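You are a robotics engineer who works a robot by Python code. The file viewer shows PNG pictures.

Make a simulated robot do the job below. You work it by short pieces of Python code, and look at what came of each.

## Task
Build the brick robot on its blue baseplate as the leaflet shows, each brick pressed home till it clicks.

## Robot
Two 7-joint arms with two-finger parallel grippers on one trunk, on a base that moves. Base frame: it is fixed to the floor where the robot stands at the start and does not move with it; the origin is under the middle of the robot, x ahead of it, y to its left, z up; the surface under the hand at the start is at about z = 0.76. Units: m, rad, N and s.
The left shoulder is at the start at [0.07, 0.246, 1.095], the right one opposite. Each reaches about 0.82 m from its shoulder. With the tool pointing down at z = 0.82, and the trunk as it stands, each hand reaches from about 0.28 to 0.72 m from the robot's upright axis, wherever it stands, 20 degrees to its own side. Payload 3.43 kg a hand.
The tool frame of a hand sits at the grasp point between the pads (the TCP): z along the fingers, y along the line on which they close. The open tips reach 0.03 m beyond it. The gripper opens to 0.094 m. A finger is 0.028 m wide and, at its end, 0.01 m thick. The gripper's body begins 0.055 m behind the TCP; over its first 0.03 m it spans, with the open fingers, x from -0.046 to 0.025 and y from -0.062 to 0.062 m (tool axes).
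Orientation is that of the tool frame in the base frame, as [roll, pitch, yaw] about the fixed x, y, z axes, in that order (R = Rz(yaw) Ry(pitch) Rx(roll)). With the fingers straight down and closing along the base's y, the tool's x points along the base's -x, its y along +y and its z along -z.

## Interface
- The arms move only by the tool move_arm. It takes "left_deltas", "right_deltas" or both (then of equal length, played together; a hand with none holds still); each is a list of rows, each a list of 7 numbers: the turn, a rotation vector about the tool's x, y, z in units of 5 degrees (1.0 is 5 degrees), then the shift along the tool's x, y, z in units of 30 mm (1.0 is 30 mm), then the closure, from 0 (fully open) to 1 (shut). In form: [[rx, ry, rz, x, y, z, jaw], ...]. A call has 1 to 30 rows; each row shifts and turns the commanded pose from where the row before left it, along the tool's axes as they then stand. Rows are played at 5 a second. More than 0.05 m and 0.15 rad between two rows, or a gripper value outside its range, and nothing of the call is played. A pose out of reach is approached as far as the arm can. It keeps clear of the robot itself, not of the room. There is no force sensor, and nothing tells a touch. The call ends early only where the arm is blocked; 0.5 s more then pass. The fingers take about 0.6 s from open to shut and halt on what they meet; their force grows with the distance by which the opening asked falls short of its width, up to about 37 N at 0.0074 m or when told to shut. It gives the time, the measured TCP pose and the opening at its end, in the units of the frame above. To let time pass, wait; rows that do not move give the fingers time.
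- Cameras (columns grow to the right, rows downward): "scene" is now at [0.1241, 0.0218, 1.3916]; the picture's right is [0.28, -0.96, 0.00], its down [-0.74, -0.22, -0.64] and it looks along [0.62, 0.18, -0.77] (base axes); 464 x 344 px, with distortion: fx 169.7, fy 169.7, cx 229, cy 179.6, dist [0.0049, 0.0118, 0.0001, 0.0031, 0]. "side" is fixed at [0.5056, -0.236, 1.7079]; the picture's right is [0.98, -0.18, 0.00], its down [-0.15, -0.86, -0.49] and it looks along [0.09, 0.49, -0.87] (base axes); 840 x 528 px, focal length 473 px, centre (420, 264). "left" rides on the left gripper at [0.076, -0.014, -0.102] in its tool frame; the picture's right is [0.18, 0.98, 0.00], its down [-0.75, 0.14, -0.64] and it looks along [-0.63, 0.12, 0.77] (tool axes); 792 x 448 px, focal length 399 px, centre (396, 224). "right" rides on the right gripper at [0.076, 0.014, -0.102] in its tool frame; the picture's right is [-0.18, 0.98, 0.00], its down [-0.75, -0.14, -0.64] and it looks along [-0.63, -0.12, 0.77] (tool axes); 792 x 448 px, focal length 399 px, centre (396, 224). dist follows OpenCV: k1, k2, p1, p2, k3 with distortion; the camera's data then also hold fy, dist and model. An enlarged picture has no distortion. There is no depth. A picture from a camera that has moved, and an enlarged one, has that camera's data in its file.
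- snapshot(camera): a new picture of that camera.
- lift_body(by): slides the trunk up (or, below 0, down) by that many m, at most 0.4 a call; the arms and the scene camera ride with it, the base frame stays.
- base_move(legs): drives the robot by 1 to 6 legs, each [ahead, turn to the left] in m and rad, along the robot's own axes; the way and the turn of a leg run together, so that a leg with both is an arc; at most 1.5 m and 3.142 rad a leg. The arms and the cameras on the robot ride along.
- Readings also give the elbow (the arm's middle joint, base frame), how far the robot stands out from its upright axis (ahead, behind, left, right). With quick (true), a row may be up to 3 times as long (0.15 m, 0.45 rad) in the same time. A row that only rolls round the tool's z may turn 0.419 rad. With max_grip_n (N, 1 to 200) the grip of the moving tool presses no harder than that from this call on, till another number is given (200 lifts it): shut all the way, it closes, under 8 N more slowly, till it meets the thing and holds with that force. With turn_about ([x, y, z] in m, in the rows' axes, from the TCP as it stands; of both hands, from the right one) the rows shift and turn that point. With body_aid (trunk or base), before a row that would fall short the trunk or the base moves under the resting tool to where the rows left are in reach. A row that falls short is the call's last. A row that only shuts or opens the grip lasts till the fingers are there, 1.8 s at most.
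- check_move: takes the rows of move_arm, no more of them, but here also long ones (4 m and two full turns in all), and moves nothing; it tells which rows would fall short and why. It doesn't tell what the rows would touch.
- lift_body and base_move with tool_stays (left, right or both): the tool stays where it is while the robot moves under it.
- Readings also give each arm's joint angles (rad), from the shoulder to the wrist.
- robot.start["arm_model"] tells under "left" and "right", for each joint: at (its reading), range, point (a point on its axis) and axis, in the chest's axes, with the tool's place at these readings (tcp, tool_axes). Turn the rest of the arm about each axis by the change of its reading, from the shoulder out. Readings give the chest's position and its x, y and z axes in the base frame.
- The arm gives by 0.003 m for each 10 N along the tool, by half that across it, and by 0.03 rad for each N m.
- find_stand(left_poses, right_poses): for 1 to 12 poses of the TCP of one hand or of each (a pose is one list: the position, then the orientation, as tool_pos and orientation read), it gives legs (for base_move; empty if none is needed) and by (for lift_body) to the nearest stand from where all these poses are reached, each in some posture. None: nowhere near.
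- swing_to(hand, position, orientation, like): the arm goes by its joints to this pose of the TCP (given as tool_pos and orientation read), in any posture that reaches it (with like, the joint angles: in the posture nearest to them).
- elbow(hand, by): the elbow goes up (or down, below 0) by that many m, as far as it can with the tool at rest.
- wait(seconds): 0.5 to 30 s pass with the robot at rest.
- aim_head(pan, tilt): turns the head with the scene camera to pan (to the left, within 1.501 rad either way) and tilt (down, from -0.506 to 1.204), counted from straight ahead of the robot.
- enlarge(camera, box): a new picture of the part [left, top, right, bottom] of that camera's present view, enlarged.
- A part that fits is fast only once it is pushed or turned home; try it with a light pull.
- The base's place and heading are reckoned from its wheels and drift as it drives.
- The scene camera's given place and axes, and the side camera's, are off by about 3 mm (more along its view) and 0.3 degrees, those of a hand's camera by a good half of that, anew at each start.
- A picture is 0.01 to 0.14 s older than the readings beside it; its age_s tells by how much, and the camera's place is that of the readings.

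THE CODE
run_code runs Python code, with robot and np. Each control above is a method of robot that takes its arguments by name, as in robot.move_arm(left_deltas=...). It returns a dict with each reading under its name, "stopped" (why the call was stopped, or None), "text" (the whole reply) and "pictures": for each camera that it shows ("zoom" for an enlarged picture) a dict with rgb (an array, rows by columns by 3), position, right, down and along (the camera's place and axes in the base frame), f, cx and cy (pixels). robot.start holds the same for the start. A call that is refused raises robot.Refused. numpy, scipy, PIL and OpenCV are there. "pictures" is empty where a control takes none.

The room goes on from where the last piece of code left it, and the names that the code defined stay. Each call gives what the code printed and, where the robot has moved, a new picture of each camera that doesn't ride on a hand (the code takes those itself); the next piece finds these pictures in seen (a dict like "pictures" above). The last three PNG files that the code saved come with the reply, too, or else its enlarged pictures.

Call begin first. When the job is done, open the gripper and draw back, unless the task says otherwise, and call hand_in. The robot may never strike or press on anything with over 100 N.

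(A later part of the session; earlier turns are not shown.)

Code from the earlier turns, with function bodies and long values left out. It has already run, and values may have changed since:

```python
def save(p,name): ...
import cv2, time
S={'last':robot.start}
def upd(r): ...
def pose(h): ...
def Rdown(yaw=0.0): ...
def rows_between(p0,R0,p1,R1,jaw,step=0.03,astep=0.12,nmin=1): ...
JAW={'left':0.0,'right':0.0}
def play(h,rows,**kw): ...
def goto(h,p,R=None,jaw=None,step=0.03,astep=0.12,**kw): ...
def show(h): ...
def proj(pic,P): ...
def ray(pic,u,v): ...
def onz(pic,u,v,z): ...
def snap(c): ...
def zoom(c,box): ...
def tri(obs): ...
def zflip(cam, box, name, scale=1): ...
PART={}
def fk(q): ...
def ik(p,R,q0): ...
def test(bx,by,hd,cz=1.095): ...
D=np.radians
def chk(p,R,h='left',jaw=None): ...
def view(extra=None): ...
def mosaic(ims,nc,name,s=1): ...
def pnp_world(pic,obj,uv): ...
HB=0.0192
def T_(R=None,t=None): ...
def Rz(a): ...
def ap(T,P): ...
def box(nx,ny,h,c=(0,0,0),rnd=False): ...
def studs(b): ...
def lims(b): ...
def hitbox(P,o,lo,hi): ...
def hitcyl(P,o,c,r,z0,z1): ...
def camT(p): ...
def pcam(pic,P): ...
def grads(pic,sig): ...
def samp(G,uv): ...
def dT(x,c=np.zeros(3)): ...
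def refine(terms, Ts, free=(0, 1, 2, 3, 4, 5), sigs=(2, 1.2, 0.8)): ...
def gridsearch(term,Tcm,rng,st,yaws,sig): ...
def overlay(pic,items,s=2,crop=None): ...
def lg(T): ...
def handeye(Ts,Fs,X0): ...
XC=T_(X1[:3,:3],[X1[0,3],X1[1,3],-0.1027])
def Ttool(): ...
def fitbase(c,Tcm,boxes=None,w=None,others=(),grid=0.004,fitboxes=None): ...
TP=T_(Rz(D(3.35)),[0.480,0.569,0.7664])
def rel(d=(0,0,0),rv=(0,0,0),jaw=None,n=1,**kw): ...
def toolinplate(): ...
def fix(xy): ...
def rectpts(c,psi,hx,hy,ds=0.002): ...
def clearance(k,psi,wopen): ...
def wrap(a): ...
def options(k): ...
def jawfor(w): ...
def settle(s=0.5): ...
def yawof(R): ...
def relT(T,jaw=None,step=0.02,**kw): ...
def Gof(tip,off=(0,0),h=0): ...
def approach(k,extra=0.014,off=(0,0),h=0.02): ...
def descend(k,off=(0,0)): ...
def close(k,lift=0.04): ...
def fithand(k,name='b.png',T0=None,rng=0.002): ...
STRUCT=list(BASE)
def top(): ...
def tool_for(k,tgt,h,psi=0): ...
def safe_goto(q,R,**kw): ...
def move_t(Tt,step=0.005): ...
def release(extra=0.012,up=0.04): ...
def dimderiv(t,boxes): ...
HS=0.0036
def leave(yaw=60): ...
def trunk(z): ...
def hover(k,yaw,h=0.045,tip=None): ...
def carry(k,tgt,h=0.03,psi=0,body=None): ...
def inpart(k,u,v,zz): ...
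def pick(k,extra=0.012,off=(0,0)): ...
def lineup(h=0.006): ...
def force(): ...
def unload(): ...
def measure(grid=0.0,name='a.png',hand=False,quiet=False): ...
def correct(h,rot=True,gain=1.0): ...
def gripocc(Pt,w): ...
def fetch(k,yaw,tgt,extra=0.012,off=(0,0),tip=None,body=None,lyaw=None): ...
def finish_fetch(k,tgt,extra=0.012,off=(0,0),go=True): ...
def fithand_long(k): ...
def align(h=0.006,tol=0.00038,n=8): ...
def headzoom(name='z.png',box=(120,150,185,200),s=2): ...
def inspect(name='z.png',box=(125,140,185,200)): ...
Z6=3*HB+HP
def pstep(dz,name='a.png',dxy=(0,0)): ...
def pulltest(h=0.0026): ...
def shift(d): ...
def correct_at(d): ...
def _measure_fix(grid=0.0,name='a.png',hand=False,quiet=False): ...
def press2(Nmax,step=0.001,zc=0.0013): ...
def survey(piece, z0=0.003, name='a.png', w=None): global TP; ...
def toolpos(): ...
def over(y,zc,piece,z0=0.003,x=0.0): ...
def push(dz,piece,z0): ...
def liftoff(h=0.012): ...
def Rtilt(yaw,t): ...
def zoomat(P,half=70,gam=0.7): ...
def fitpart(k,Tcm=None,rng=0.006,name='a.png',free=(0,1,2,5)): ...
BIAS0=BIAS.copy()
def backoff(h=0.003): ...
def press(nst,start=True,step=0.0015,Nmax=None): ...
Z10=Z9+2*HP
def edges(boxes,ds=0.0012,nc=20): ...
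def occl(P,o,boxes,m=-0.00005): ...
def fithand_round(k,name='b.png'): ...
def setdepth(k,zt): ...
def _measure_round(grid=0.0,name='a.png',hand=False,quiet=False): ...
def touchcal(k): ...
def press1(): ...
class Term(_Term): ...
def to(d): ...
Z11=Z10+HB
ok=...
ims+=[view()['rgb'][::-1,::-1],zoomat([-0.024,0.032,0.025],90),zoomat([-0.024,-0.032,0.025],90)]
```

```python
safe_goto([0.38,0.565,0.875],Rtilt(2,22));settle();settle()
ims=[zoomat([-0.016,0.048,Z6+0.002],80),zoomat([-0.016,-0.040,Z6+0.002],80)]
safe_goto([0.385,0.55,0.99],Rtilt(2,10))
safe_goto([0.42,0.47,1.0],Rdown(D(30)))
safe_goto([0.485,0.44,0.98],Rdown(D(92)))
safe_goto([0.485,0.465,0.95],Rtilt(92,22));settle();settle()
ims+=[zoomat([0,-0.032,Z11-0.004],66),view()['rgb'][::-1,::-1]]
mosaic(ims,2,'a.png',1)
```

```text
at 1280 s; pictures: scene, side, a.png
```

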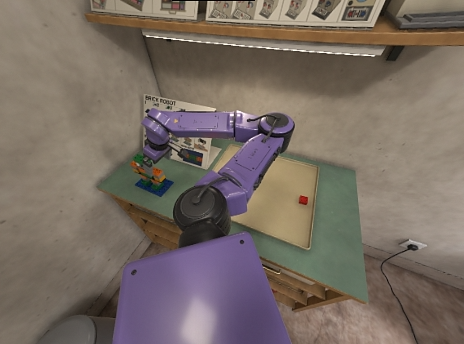

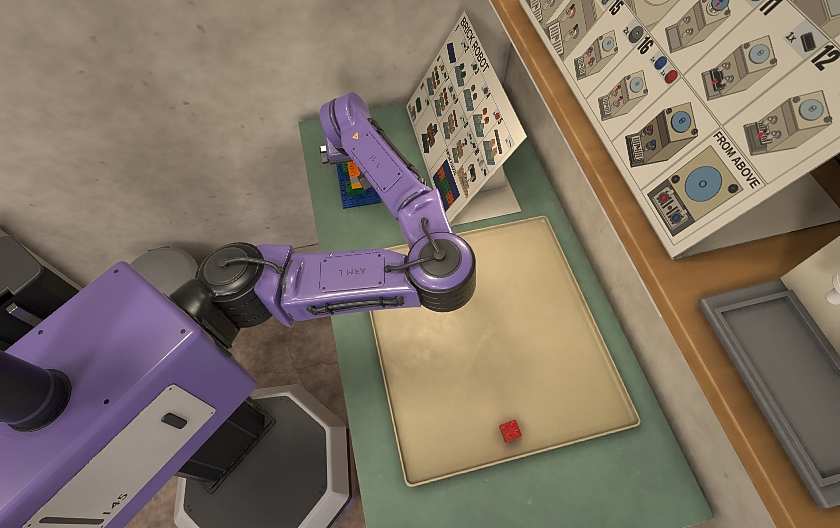

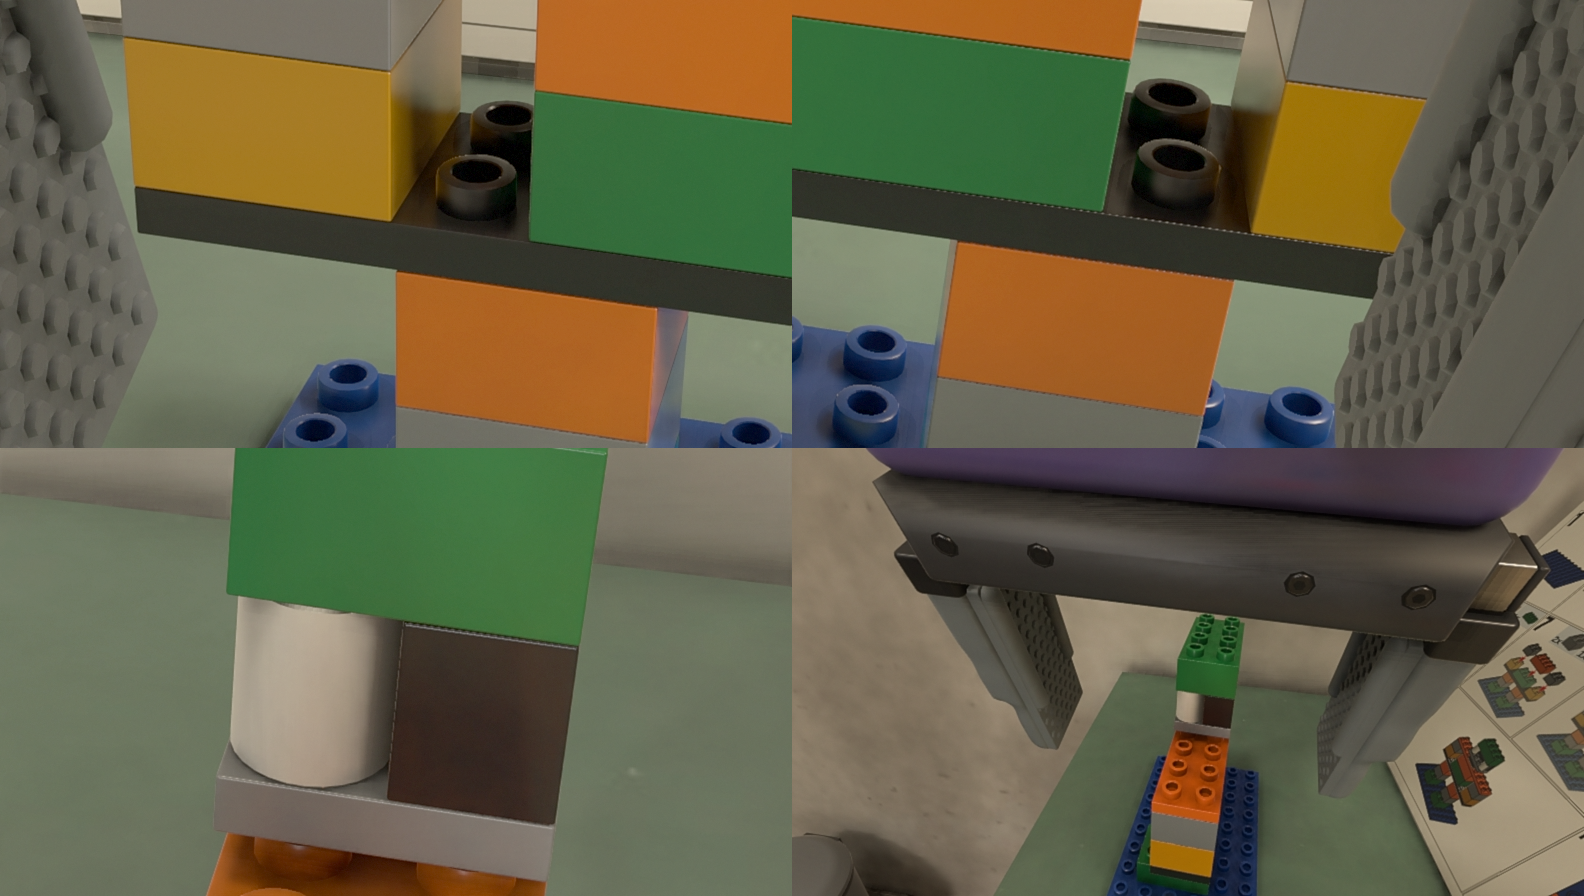

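```python
safe_goto([0.485,0.46,1.0],Rdown(D(92)))
HD=STRUCT.pop()
over(0.0,Z11+0.001+HB+HS,HD,z0=0.0,x=0.0)
for i in range(18):
    E,N=push(0.0015,HD,0.0)
    if N>42: break
liftoff(0.03);STRUCT.append(HD)
safe_goto([0.485,0.45,0.99],Rdown(D(92)),jaw=0)
safe_goto([0.485,0.465,0.95],Rtilt(92,22));settle();settle()
mosaic([zoomat([0,-0.032,Z11-0.004],66)],1,'a.png',1.3)
```

```text
piece off seat [-0.07  0.08 -0.4 ] [-0.35  0.27 -0.1 ] 0.3 0.39 [0.4794 0.5662 0.7646] [ 0.  -0.1  2.4]
piece off seat [-0.03  0.21 -1.01] [-0.53  0.35 -0.15] 0.3 0.37 [0.4797 0.5673 0.7669] [ 0.1 -0.1  2.4]
piece off seat [-0.04  0.29 -1.3 ] [-0.57  0.21 -0.26] 0.31 0.38 [0.4795 0.567  0.7663] [ 0.1 -0.1  2.4]
tool [  0.33  -0.18 198.82]
piece off seat [-0.14  0.29 -1.35] [-0.61  0.33 -0.18] 0.31 0.38 [0.4797 0.5663 0.7658] [ 0.1 -0.1  2.4]
     tool [  0.37  -0.13 196.89] ~N -1 read z 0.9627 w 0.0059 
piece off seat [-0.16  0.31 -1.46] [-0.62  0.37 -0.2 ] 0.31 0.38 [0.4792 0.5668 0.7668] [ 0.1 -0.1  2.4]
     tool [  0.45  -0.1  195.75] ~N -0 read z 0.9626 w 0.0059 
piece off seat [ 0.02  0.28 -1.29] [-0.58  0.1  -0.28] 0.31 0.37 [0.481  0.5667 0.7669] [ 0.1 -0.1  2.4]
     tool [  0.62  -0.09 194.88] ~N 2 read z 0.9618 w 0.0058 
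piece off seat [ 0.04  0.26 -1.27] [-0.58  0.08 -0.37] 0.31 0.38 [0.4808 0.5669 0.7669] [ 0.2 -0.1  2.4]
     tool [  0.63  -0.14 194.91] ~N 7 read z 0.9618 w 0.0058 
piece off seat [-0.04  0.26 -1.28] [-0.52  0.2  -0.33] 0.31 0.38 [0.4807 0.5666 0.767 ] [ 0.1 -0.1  2.4]
     tool [  0.57  -0.17 194.82] ~N 12 read z 0.9618 w 0.0058 
piece off seat [-0.04  0.24 -1.22] [-0.53  0.2  -0.33] 0.31 0.38 [0.4806 0.5667 0.7668] [ 0.1 -0.1  2.4]
     tool [  0.57  -0.22 194.92] ~N 17 read z 0.9617 w 0.0058 
piece off seat [-0.06  0.25 -1.26] [-0.48  0.2  -0.32] 0.31 0.38 [0.4807 0.5668 0.7669] [ 0.2 -0.1  2.4]
     tool [  0.53  -0.26 194.84] ~N 22 read z 0.9617 w 0.0058 
piece off seat [-0.06  0.26 -1.3 ] [-0.47  0.12 -0.27] 0.31 0.38 [0.4807 0.5667 0.7669] [ 0.1 -0.1  2.4]
     tool [  0.5   -0.28 194.81] ~N 27 read z 0.9617 w 0.0058 
piece off seat [-0.13  0.23 -1.36] [-0.39  0.16 -0.25] 0.31 0.37 [0.4792 0.5666 0.7662] [ 0.2 -0.2  2.4]
     tool [  0.41  -0.42 194.82] ~N 32 read z 0.961 w 0.0058 
piece off seat [-0.14  0.21 -1.32] [-0.39  0.09 -0.21] 0.31 0.38 [0.4791 0.5664 0.7662] [ 0.2 -0.2  2.3]
     tool [  0.36  -0.43 194.83] ~N 37 read z 0.961 w 0.0058 
piece off seat [-0.16  0.22 -1.34] [-0.38  0.2  -0.2 ] 0.31 0.38 [0.479  0.5664 0.7662] [ 0.2 -0.1  2.3]
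     tool [  0.4   -0.42 194.78] ~N 42 read z 0.961 w 0.0058 
piece off seat [-0.17  0.15 -1.28] [-0.25  0.23 -0.27] 0.31 0.38 [0.4789 0.5665 0.7661] [ 0.2 -0.2  2.3]
     tool [  0.38  -0.62 194.86] ~N 47 read z 0.961 w 0.0058
at 1307 s; pictures: scene, side, a.png
```

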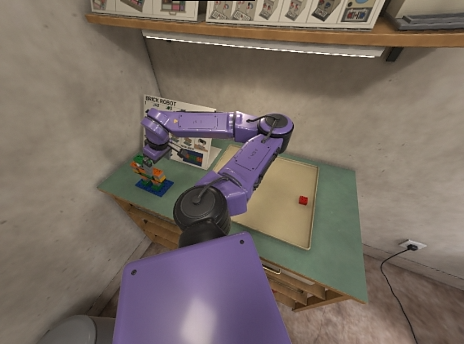

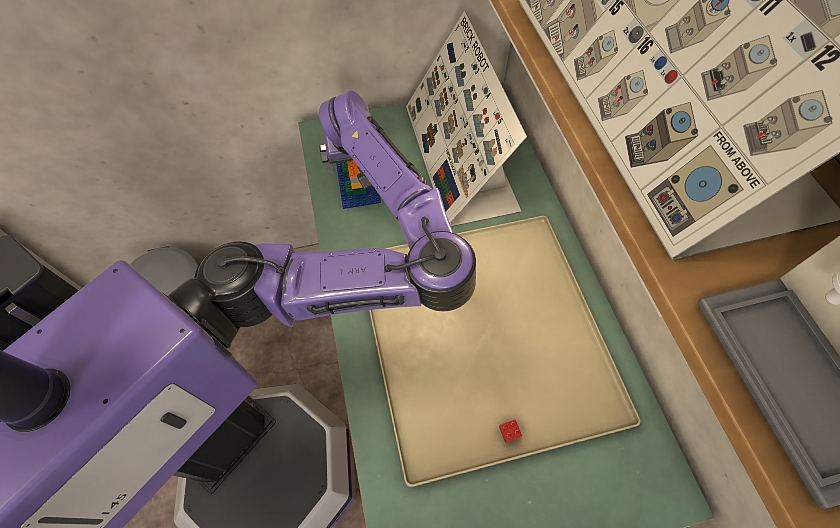

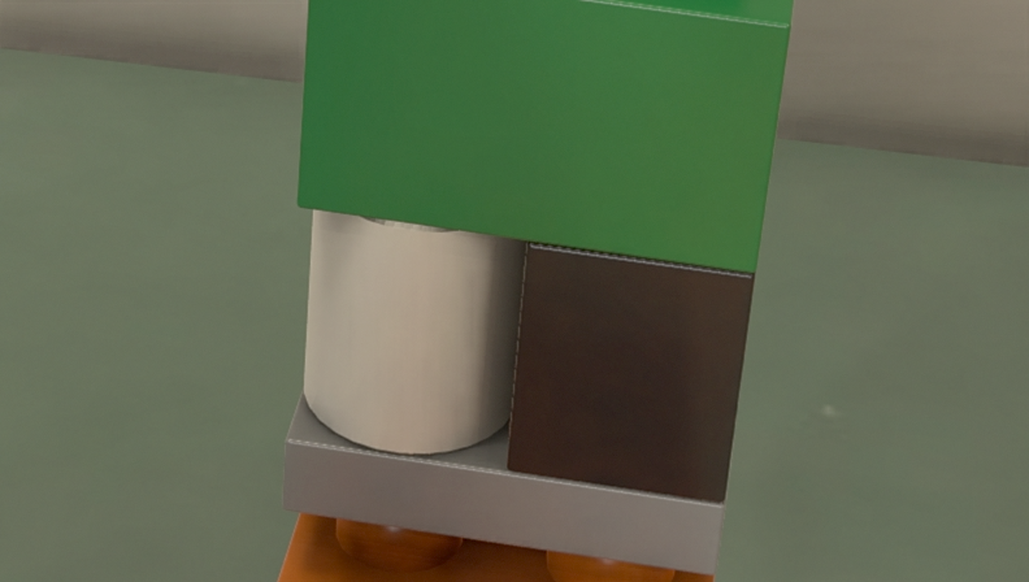

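```python
safe_goto([0.50,0.41,1.0],Rdown(D(85)))
safe_goto([0.60,0.24,1.0],Rdown(D(50)))
safe_goto([0.62,0.05,1.02],Rdown(D(10)));settle(1.0);show('left')
inspect(box=(120,138,190,202))
z=zoom('side',[310,105,410,215]);save(z,'b.png')
```

```text
left [0.6195 0.0496 1.0212] [ 3.138  0.002 -2.963] 0.0934 [2.838, -0.335, -0.813, 2.203, 0.857, -1.21, 0.271] t 1314.6
inspect 0.34
at 1315 s; pictures: scene, side, z.png, b.png
```

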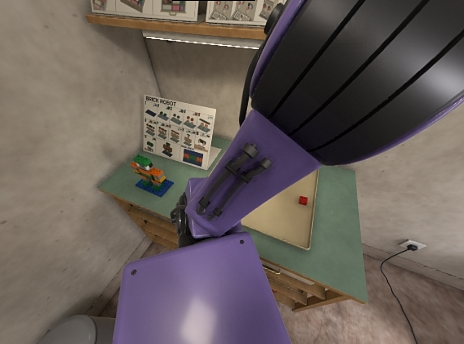

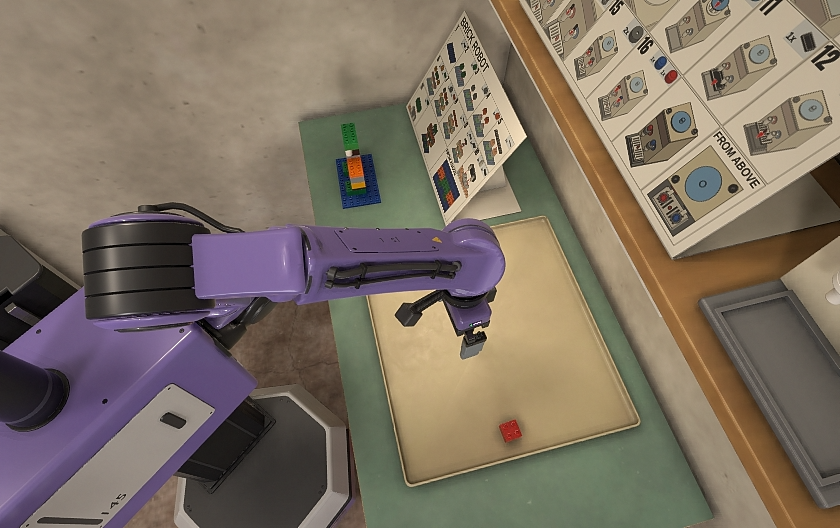

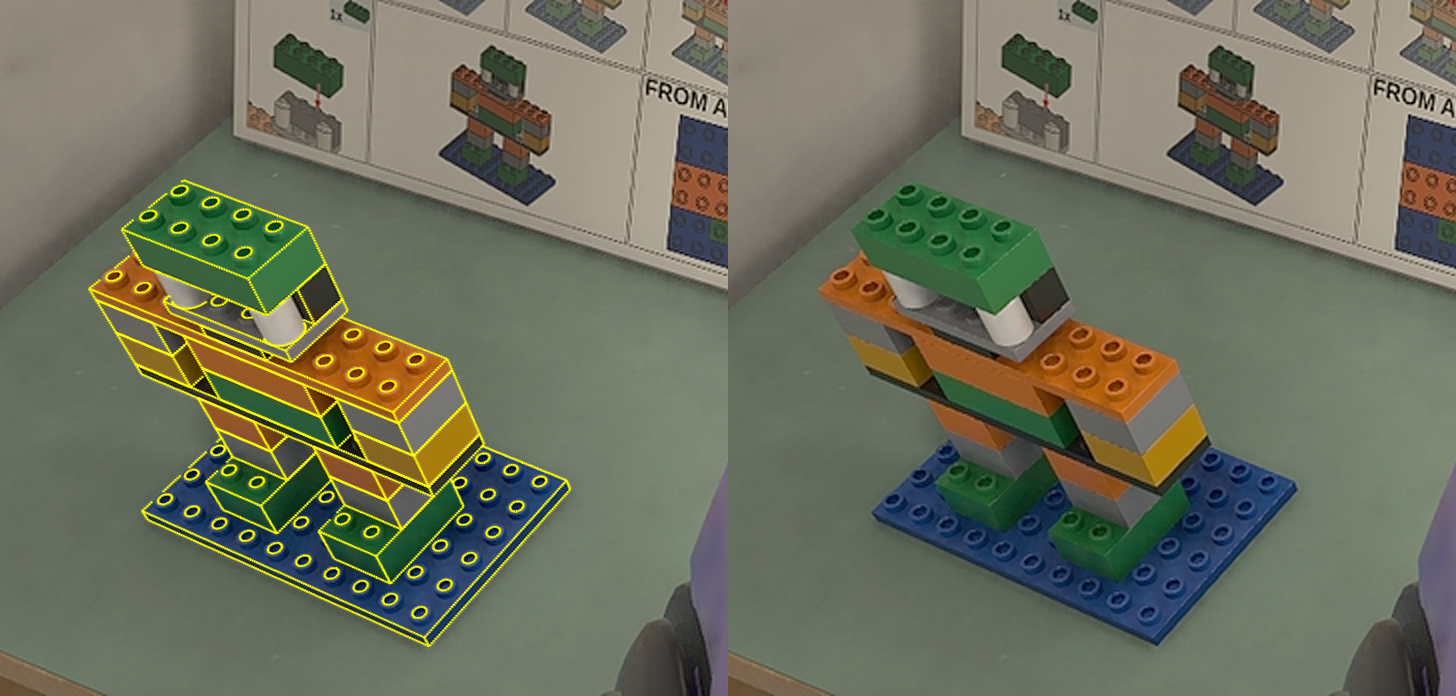

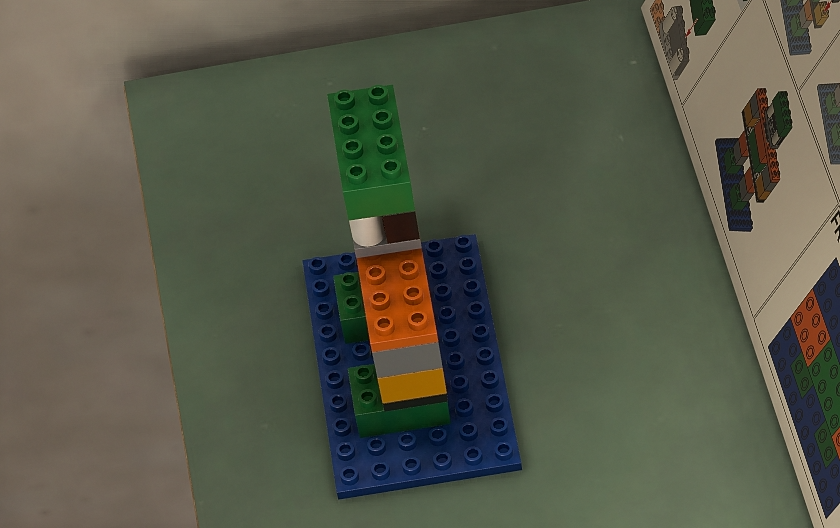

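```python
from PIL import Image
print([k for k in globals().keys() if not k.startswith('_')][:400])
r = robot.snapshot(camera="side")
print(r['text'][:1500])
a = robot.start['pictures']['side']['rgb']; b = r['pictures']['side']['rgb']
Image.fromarray(np.vstack([a,b]).astype(np.uint8)).save('cmp_side.png')
```

```text
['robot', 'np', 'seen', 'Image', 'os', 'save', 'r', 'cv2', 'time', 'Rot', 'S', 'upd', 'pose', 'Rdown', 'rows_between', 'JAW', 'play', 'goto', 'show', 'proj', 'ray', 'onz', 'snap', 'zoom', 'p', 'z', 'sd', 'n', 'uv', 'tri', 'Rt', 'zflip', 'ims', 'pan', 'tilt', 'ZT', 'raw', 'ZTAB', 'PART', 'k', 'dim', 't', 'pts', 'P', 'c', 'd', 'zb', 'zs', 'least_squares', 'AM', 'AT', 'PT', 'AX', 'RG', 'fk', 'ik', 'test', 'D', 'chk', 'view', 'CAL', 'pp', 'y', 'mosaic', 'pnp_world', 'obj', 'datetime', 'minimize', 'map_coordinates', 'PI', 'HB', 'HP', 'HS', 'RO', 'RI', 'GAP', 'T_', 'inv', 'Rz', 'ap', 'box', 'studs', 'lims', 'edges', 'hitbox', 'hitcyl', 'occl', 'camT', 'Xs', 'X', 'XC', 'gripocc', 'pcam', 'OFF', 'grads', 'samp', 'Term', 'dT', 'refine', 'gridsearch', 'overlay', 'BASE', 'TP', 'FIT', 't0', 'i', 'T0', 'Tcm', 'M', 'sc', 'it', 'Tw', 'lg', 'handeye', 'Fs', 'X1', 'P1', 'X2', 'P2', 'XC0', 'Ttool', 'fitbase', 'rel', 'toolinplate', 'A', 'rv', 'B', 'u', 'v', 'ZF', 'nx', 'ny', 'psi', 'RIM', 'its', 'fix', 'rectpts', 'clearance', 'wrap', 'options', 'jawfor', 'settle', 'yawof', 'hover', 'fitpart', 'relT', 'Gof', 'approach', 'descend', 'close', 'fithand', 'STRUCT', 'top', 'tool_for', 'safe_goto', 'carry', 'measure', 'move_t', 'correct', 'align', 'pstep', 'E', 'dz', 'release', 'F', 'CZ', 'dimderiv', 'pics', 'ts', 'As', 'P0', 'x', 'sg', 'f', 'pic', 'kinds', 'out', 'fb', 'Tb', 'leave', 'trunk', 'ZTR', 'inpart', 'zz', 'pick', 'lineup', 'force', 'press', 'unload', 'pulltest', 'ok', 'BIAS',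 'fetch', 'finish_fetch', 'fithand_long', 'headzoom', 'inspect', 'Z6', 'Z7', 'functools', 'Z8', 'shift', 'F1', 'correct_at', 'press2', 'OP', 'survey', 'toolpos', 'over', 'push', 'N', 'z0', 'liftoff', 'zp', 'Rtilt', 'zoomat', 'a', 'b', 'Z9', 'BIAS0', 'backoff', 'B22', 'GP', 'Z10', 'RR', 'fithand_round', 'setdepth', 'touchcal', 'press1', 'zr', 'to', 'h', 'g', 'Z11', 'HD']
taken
at 1315 s; pictures: cmp_side.png
```

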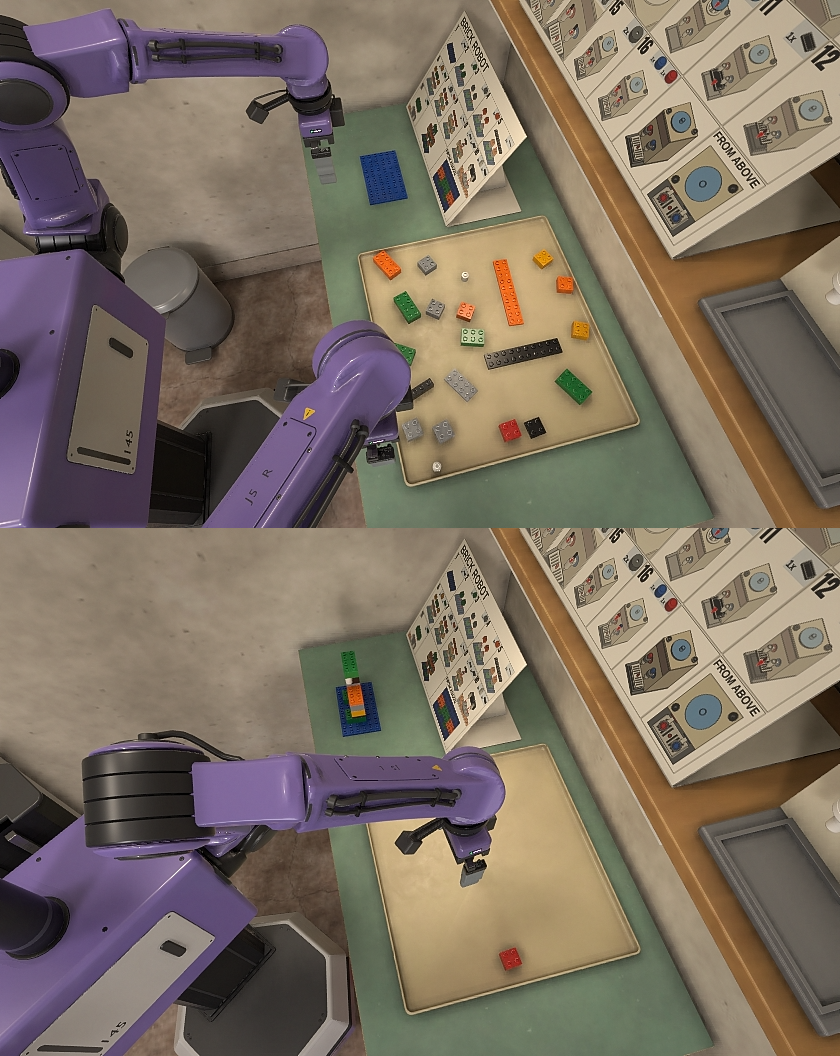

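```python
import inspect as _insp
np.set_printoptions(precision=4, suppress=True, linewidth=160)
for nm in ['BASE','TP','T0','Tb','HD','Z11','JAW','ZTAB','ZT','ZTR','PI','HB','HP','BIAS','N','h','g','to','zr']:
    v_=globals()[nm]
    print(nm, type(v_).__name__, str(v_)[:900])
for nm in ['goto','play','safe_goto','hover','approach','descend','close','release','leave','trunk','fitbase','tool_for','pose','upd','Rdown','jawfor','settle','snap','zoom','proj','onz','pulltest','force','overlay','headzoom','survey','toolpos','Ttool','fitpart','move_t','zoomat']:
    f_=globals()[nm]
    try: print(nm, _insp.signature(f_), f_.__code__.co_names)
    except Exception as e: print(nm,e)
print(S.keys() if hasattr(S,'keys') else S)
print(len(STRUCT)); print(STRUCT[-1])
```

```text
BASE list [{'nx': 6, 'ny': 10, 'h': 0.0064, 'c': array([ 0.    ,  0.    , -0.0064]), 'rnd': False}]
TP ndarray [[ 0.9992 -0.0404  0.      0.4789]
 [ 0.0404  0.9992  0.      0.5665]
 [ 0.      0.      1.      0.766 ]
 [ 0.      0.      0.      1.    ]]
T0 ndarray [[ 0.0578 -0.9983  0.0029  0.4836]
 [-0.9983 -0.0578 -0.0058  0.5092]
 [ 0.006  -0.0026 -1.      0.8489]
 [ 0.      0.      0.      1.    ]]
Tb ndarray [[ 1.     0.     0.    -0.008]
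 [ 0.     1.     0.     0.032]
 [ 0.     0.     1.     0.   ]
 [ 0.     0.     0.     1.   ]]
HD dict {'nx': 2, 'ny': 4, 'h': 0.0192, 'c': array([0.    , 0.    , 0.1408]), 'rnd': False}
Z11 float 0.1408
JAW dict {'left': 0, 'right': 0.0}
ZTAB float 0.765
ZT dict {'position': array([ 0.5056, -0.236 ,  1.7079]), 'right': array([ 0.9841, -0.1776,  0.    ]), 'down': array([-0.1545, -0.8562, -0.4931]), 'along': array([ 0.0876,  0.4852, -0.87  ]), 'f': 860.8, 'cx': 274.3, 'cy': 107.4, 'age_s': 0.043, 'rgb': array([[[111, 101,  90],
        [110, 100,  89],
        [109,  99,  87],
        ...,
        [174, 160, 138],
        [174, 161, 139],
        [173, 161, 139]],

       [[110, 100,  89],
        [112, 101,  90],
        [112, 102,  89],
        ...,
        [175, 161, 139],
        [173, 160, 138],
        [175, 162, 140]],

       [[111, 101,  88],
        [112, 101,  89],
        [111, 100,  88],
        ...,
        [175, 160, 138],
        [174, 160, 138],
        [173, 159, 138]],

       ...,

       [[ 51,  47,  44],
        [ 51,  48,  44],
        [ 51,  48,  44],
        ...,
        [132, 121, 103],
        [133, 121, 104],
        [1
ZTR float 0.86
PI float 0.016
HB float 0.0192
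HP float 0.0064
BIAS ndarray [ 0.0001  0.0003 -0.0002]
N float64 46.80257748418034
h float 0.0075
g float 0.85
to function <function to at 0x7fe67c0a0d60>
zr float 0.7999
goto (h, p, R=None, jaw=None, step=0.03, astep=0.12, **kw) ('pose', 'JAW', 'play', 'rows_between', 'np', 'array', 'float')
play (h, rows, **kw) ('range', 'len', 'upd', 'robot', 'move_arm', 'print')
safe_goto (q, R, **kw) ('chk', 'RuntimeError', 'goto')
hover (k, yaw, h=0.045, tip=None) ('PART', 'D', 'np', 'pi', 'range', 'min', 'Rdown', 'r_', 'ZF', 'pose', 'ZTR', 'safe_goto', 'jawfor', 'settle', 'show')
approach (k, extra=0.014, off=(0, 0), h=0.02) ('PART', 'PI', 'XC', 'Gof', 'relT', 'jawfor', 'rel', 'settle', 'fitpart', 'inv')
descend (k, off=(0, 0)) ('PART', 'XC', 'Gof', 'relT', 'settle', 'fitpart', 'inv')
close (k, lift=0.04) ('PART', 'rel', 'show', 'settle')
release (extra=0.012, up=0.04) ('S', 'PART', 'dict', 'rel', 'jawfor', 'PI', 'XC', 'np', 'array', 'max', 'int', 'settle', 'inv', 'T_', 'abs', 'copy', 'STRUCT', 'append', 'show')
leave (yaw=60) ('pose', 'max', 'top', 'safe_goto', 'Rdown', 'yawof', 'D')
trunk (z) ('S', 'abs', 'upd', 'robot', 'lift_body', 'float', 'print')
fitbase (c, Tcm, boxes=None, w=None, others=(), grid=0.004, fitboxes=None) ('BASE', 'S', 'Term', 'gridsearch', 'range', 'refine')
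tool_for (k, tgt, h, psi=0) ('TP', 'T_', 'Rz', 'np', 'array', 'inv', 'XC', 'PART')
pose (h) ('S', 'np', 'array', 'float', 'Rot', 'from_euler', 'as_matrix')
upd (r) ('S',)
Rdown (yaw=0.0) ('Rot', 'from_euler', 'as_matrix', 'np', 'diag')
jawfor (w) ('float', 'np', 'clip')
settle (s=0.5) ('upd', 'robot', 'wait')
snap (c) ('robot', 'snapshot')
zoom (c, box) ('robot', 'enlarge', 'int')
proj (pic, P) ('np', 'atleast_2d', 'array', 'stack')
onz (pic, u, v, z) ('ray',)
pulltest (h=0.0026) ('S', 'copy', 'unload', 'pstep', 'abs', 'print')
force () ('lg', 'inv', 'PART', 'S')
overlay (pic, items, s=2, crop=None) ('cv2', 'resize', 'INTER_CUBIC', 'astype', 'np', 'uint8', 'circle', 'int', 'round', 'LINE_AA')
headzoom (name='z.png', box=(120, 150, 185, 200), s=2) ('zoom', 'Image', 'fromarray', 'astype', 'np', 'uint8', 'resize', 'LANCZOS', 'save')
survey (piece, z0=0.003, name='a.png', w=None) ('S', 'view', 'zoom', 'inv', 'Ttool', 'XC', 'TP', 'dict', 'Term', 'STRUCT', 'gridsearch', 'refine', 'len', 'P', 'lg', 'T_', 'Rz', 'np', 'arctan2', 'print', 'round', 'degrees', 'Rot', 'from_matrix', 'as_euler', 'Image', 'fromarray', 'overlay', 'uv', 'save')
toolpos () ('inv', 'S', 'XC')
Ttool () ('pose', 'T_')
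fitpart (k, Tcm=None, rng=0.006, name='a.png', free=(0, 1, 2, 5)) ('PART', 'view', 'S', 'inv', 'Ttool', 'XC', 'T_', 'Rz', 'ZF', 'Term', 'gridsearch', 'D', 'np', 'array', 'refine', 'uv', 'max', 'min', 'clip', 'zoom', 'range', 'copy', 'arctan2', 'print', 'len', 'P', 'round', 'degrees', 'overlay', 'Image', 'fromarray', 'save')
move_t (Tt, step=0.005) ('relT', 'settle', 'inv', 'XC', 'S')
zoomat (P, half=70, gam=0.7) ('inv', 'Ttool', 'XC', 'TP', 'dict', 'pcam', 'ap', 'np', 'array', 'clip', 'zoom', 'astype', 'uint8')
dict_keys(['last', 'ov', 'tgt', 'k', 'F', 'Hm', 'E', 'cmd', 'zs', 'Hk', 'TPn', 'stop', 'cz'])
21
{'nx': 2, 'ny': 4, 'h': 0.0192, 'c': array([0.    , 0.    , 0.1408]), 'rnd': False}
at 1315 s; pictures: none, as the robot has not moved
```

```python
def platectr(pic, box, zt=0.766):
    im=pic['rgb'].astype(int)
    m=(im[...,2]>im[...,0]+35)&(im[...,2]>im[...,1]+20)
    mm=np.zeros_like(m); mm[box[1]:box[3],box[0]:box[2]]=m[box[1]:box[3],box[0]:box[2]]
    vv,uu=np.nonzero(mm)
    Pw=np.array([onz(pic,u_,v_,zt)[:2] for u_,v_ in zip(uu,vv)],dtype=np.float32)
    return cv2.minAreaRect(Pw*1000)
print('start',platectr(robot.start['pictures']['side'],(350,140,415,215)))
print('now  ',platectr(r['pictures']['side'],(325,140,390,215)))
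print('k',S['k'], {kk:(vv if not isinstance(vv,np.ndarray) else vv.tolist()) for kk,vv in PART[S['k']].items()})
for kk in ['Hm','Hk','TPn','tgt','cz','zs']:
    print(kk, str(S[kk])[:400])
print('XC',XC)
print(pose('left'))
print(S['last']['text'][:1500])
for s_ in STRUCT: print(s_['nx'],s_['ny'],s_['h'],s_['c'],s_['rnd'])
print(jawfor(0.032), jawfor(0.05), Rdown(np.radians(92.3)))
```

```text
start ((552.1458129882812, 560.3005981445312), (94.34040832519531, 162.98619079589844), 2.659715414047241)
now   ((486.40435791015625, 559.2742919921875), (93.40652465820312, 159.56285095214844), 1.5644359588623047)
k gr24B {'dim': (2, 4), 't': 'B', 'c': [0.8468570274562697, -0.043922839099461465, 0.7906], 'yaw': np.float64(-1.006363784508958), 'box': [{'nx': 2, 'ny': 4, 'h': 0.0192, 'c': array([0., 0., 0.]), 'rnd': False}], 'psi': np.float64(-2.5579895220566025), 'xy': [0.8538720982788295, -0.030192148553772852], 'in': False, 'tip': 0.007, 'Tcm': [[-0.9830433914358607, -0.18337193691755455, 0.0006506192319344661, -0.0012897341102319482], [-0.1398595185231629, 0.7520617944412951, 0.644082581987906, -0.029696025809799936], [-0.11859597646104866, 0.6330701304696369, -0.7649556877848589, 0.15737070118463986], [0.0, 0.0, 0.0, 1.0]], 'H': [[-0.9834812015349405, -0.18092542130888228, 0.005542395834894434, -0.0008017149223632099], [-0.13576949826310997, 0.757579474368326, 0.6384669007530398, -0.02941265213975842], [-0.11971369833386074, 0.6271677063912104, -0.7696293253841194, 0.15718932998432547], [0.0, 0.0, 0.0, 1.0]]}
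Hm [[-0.9835 -0.1808  0.006  -0.0008]
 [-0.1353  0.7571  0.6391 -0.0294]
 [-0.1201  0.6278 -0.7691  0.1571]
 [ 0.      0.      0.      1.    ]]
Hk gr24B
TPn [[ 0.9992 -0.041  -0.0013  0.4786]
 [ 0.041   0.9992  0.0006  0.5662]
 [ 0.0012 -0.0006  1.      0.7669]
 [ 0.      0.      0.      1.    ]]
tgt [[1.     0.     0.     0.    ]
 [0.     1.     0.     0.    ]
 [0.     0.     1.     0.1408]
 [0.     0.     0.     1.    ]]
cz 0.18081833638422645
zs None
XC [[ 0.1818 -0.7523 -0.6333  0.0779]
 [ 0.9833  0.1386  0.1176 -0.0134]
 [-0.0007 -0.6441  0.765  -0.1027]
 [ 0.      0.      0.      1.    ]]
(array([0.6195, 0.0496, 1.0212]), array([[-0.9841, -0.1777,  0.0013],
       [-0.1776,  0.9841,  0.0039],
       [-0.002 ,  0.0036, -1.    ]]))
t: 1314.6
left_tool_pos: [0.6195, 0.0496, 1.0212]
left_orientation: [3.138, 0.002, -2.963]
left_grip_width: 0.0934
left_joint angles: [2.838, -0.335, -0.813, 2.203, 0.857, -1.21, 0.271]
left_elbow: [0.3254, -0.0081, 1.3607]
right_tool_pos: [0.1126, -0.442, 1.0802]
right_orientation: [3.139, 0.002, 2.32]
right_grip_width: 0.0941
right_joint angles: [2.93, 1.264, 0.721, 2.257, 1.375, 2.155, -3.007]
right_elbow: [-0.2141, -0.4355, 1.1961]
trunk travel left (down, up): [-0.679, 0.161]
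robot x, y, heading: [0.0813, -0.0018, -0.815]
stands out: [0.398, 0.272, 0.486, 0.591]
chest position: [0.0822, -0.0003, 1.0986]
chest axes: [[0.6854, -0.7282, -0.0001], [0.7282, 0.6854, 0.0001], [0.0, -0.0001, 1.0]]
head pan, tilt: [1.299, 0.85]
6 10 0.0064 [ 0.      0.     -0.0064] False
3 2 0.0192 [-0.008  0.032  0.   ] False
3 2 0.0192 [-0.008 -0.032  0.   ] False
2 2 0.0192 [0.     0.032  0.0192] False
2 2 0.0192 [ 0.     -0.032   0.0192] False
2 2 0.0192 [0.     0.032  0.0384] False
2 2 0.0192 [ 0.     -0.032   0.0384] False
2 10 0.0064 [0.     0.     0.0576] False
2 2 0.0192 [0.    0.064 0.064] False
2 4 0.0192 [0.    0.    0.064] False
2 2 0.0192 [ 0.    -0.064  0.064] False
2 2 0.0192 [0.     0.064  0.0832] False
2 4 0.0192 [0.     0.     0.0832] False
2 2 0.0192 [ 0.     -0.064   0.0832] False
2 10 0.0064 [0.     0.     0.1024] False
2 2 0.0064 [0.     0.     0.1088] False
2 4 0.0064 [0.     0.     0.1152] False
1 1 0.0192 [-0.008   0.024   0.1216] True
1 1 0.0192 [-0.008  -0.024   0.1216] True
1 4 0.0192 [0.008  0.     0.1216] False
2 4 0.0192 [0.     0.     0.1408] False
0.6602972399150744 0.4692144373673036 [[ 0.0401 -0.9992  0.    ]
 [-0.9992 -0.0401  0.    ]
 [ 0.      0.     -1.    ]]
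at 1315 s; pictures: none, as the robot has not moved
```

```python
Rg=Rdown(np.arctan2(TP[1,0],TP[0,0])+np.pi/2)
safe_goto(np.array([0.50,0.22,1.04]),Rdown(np.radians(60)))
safe_goto(np.array([0.479,0.45,1.04]),Rg)
safe_goto(np.array([TP[0,3],TP[1,3],1.01]),Rg,jaw=jawfor(0.06))
settle()
print(pose('left'), S['last']['left_grip_width'], S['last']['stopped'])
def headcheck(name):
    pic=robot.snapshot(camera='left')['pictures']['left']
    Tc=Ttool()@XC
    im=cv2.resize(pic['rgb'].astype(np.uint8),None,fx=1.5,fy=1.5,interpolation=cv2.INTER_CUBIC)
    def pr(Pp):
        q=(np.linalg.inv(Tc)@TP@np.r_[Pp,1])[:3]
        return (int(round((pic['cx']+pic['f']*q[0]/q[2])*1.5)),int(round((pic['cy']+pic['f']*q[1]/q[2])*1.5)))
    for hx,hy,zz_ in [(0.016,0.032,0.16),(0.048,0.08,0.0)]:
        cs=[pr([sx*hx,sy*hy,zz_]) for sx,sy in [(-1,-1),(1,-1),(1,1),(-1,1)]]
        for i_ in range(4): cv2.line(im,cs[i_],cs[(i_+1)%4],(255,0,255),1,cv2.LINE_AA)
    Image.fromarray(im).save(name)
headcheck('hc.png')
```

```text
Traceback (most recent call last):
  File "code109", line 2, in <module>
    safe_goto(np.array([0.50,0.22,1.04]),Rdown(np.radians(60)))
    ~~~~~~~~~^^^^^^^^^^^^^^^^^^^^^^^^^^^^^^^^^^^^^^^^^^^^^^^^^^
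  File "code24", line 7, in safe_goto
    if 'every row' not in r['text']: raise RuntimeError(r['text'])
                                     ^^^^^^^^^^^^^^^^^^^^^^^^^^^^^
RuntimeError: left hand would fall short: row 3, 4, 5 (row 3: the arm would meet the robot's body; short by 0.03 m and 0.122 rad; the last pose is in reach with the trunk moved by -0.05 m; with body_aid the robot looks for a place from which the rows are in reach)
at 1315 s; pictures: scene, side
```

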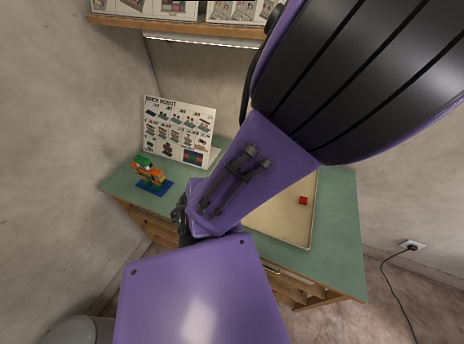

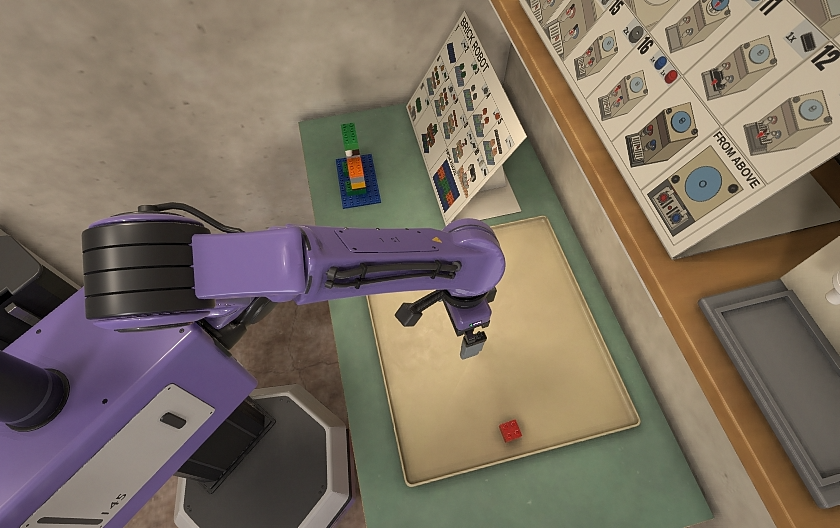

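```python
sp=seen['side']
print('leaflet foot', onz(sp,447,224,0.765), onz(sp,407,107,0.765))
safe_goto(np.array([0.575,0.24,1.03]),Rdown(np.radians(40)))
safe_goto(np.array([0.51,0.44,1.02]),Rdown(np.radians(70)))
safe_goto(np.array([TP[0,3],TP[1,3],1.01]),Rg,jaw=jawfor(0.06))
settle()
print(pose('left'), S['last']['left_grip_width'], S['last']['stopped'])
def headcheck(name):
    pic=robot.snapshot(camera='left')['pictures']['left']
    Tc=Ttool()@XC
    im=cv2.resize(pic['rgb'].astype(np.uint8),None,fx=1.5,fy=1.5,interpolation=cv2.INTER_CUBIC)
    def pr(Pp):
        q=(np.linalg.inv(Tc)@TP@np.r_[Pp,1])[:3]
        return (int(round((pic['cx']+pic['f']*q[0]/q[2])*1.5)),int(round((pic['cy']+pic['f']*q[1]/q[2])*1.5)))
    for hx,hy,zz_ in [(0.016,0.032,0.16),(0.048,0.08,0.0)]:
        cs=[pr([sx*hx,sy*hy,zz_]) for sx,sy in [(-1,-1),(1,-1),(1,1),(-1,1)]]
        for i_ in range(4): cv2.line(im,cs[i_],cs[(i_+1)%4],(255,0,255),1,cv2.LINE_AA)
    Image.fromarray(im).save(name)
headcheck('hc.png')
```

```text
leaflet foot [0.6841 0.3872 0.765 ] [0.6548 0.7978 0.765 ]
(array([0.4788, 0.5659, 1.0101]), array([[ 0.0418, -0.9991,  0.0016],
       [-0.9991, -0.0418, -0.0009],
       [ 0.001 , -0.0016, -1.    ]])) 0.0596 None
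at 1321 s; pictures: scene, side, hc.png
```

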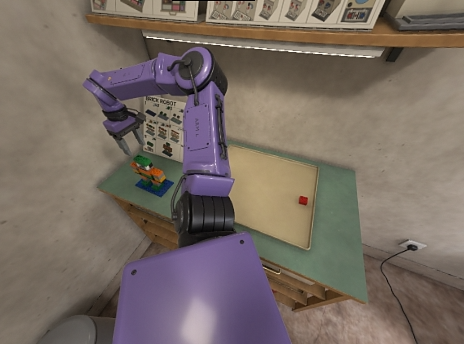

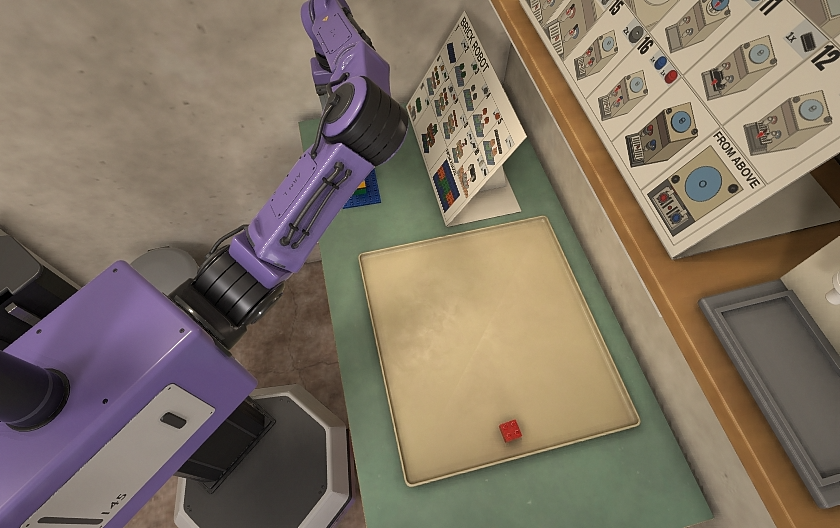

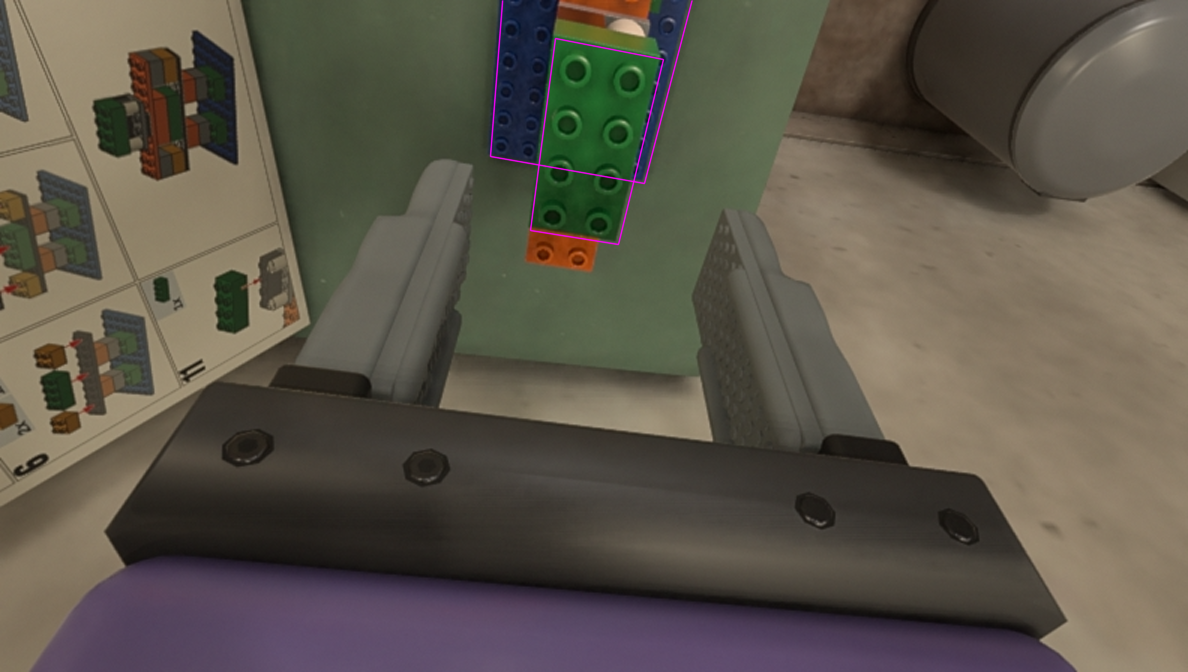

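```python
zg=TP[2,3]+0.178
safe_goto(np.array([TP[0,3],TP[1,3],0.975]),Rg,step=0.012)
safe_goto(np.array([TP[0,3],TP[1,3],zg]),Rg,jaw=jawfor(0.046),step=0.008)
settle()
print(pose('left'), S['last']['left_grip_width'], S['last']['stopped'])
print('check next', robot.check_move(left_deltas=[[0,0,0,0,0,-0.15,JAW['left']],[0,0,0,0.045,-1.1,0,JAW['left']],[0,0,0,0,0,0.15,JAW['left']],[0,0,0,0,0,-1.5,JAW['left']],[0,0,0,0,0,-1.0,JAW['left']]])['text'])
headcheck('hc.png')
```

```text
(array([0.4774, 0.5667, 0.9436]), array([[ 0.0408, -0.9992,  0.0004],
       [-0.9992, -0.0408, -0.001 ],
       [ 0.001 , -0.0004, -1.    ]])) 0.0457 None
check next every row is in reach
at 1324 s; pictures: scene, side, hc.png
```

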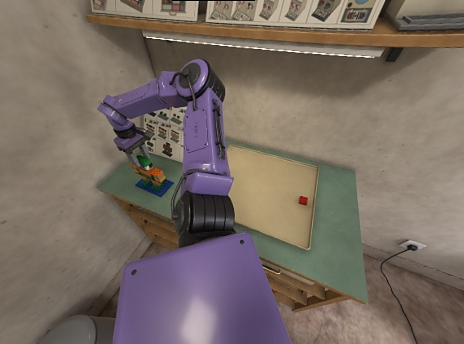

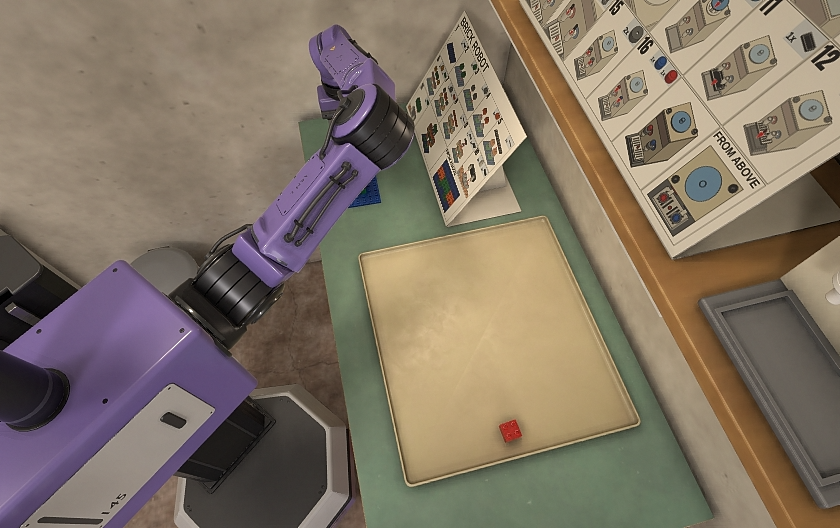

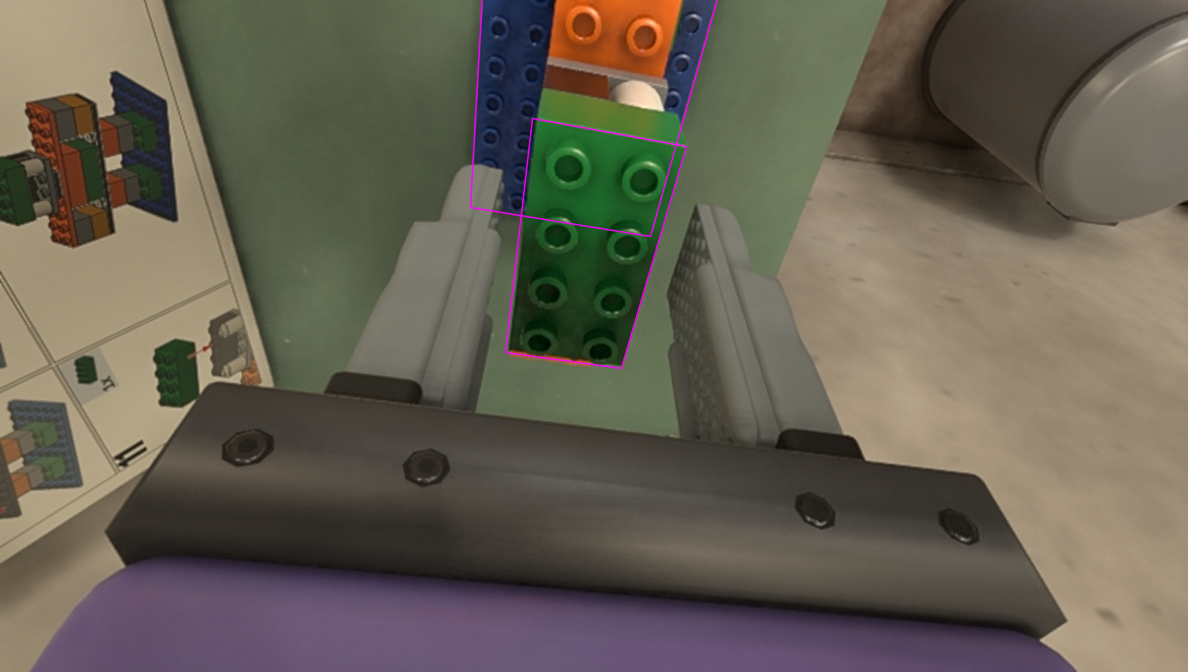

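```python
def mv(dw,jaw=None,n=1,**kw):
    p_,R_=pose('left'); d_=R_.T@np.array(dw,float)/0.03/n
    if jaw is not None: JAW['left']=jaw
    r_=robot.move_arm(left_deltas=[[0,0,0,*map(float,d_),float(JAW['left'])]]*n,**kw); upd(r_)
    print(np.array(r_['left_tool_pos']), r_['left_grip_width'], r_['stopped'])
    return r_
mv([0.0012,-0.0002,0],n=2)
mv([0,0,0],jaw=jawfor(0.036),n=2)
mv([0,0,0],jaw=1.0,n=1,max_grip_n=25)
settle(1.0); print(pose('left')[0],S['last']['left_grip_width'])
pa=robot.snapshot(camera='left')['pictures']['left']['rgb']
z_grip=pose('left')[0][2]
mv([0,0,0.004],n=5); settle()
pb=robot.snapshot(camera='left')['pictures']['left']['rgb']
Image.fromarray(np.hstack([pa[:300,250:550],pb[:300,250:550]]).astype(np.uint8)).resize((1200,600),Image.LANCZOS).save('lift.png')
```

```text
[0.4797 0.5668 0.9446] 0.0457 None
[0.4799 0.5669 0.9444] 0.0355 None
[0.4791 0.5643 0.9442] 0.0307 None
[0.4792 0.5642 0.9442] 0.0307
[0.4797 0.5655 0.9486] 0.0307 None
at 1329 s; pictures: scene, side, lift.png
```

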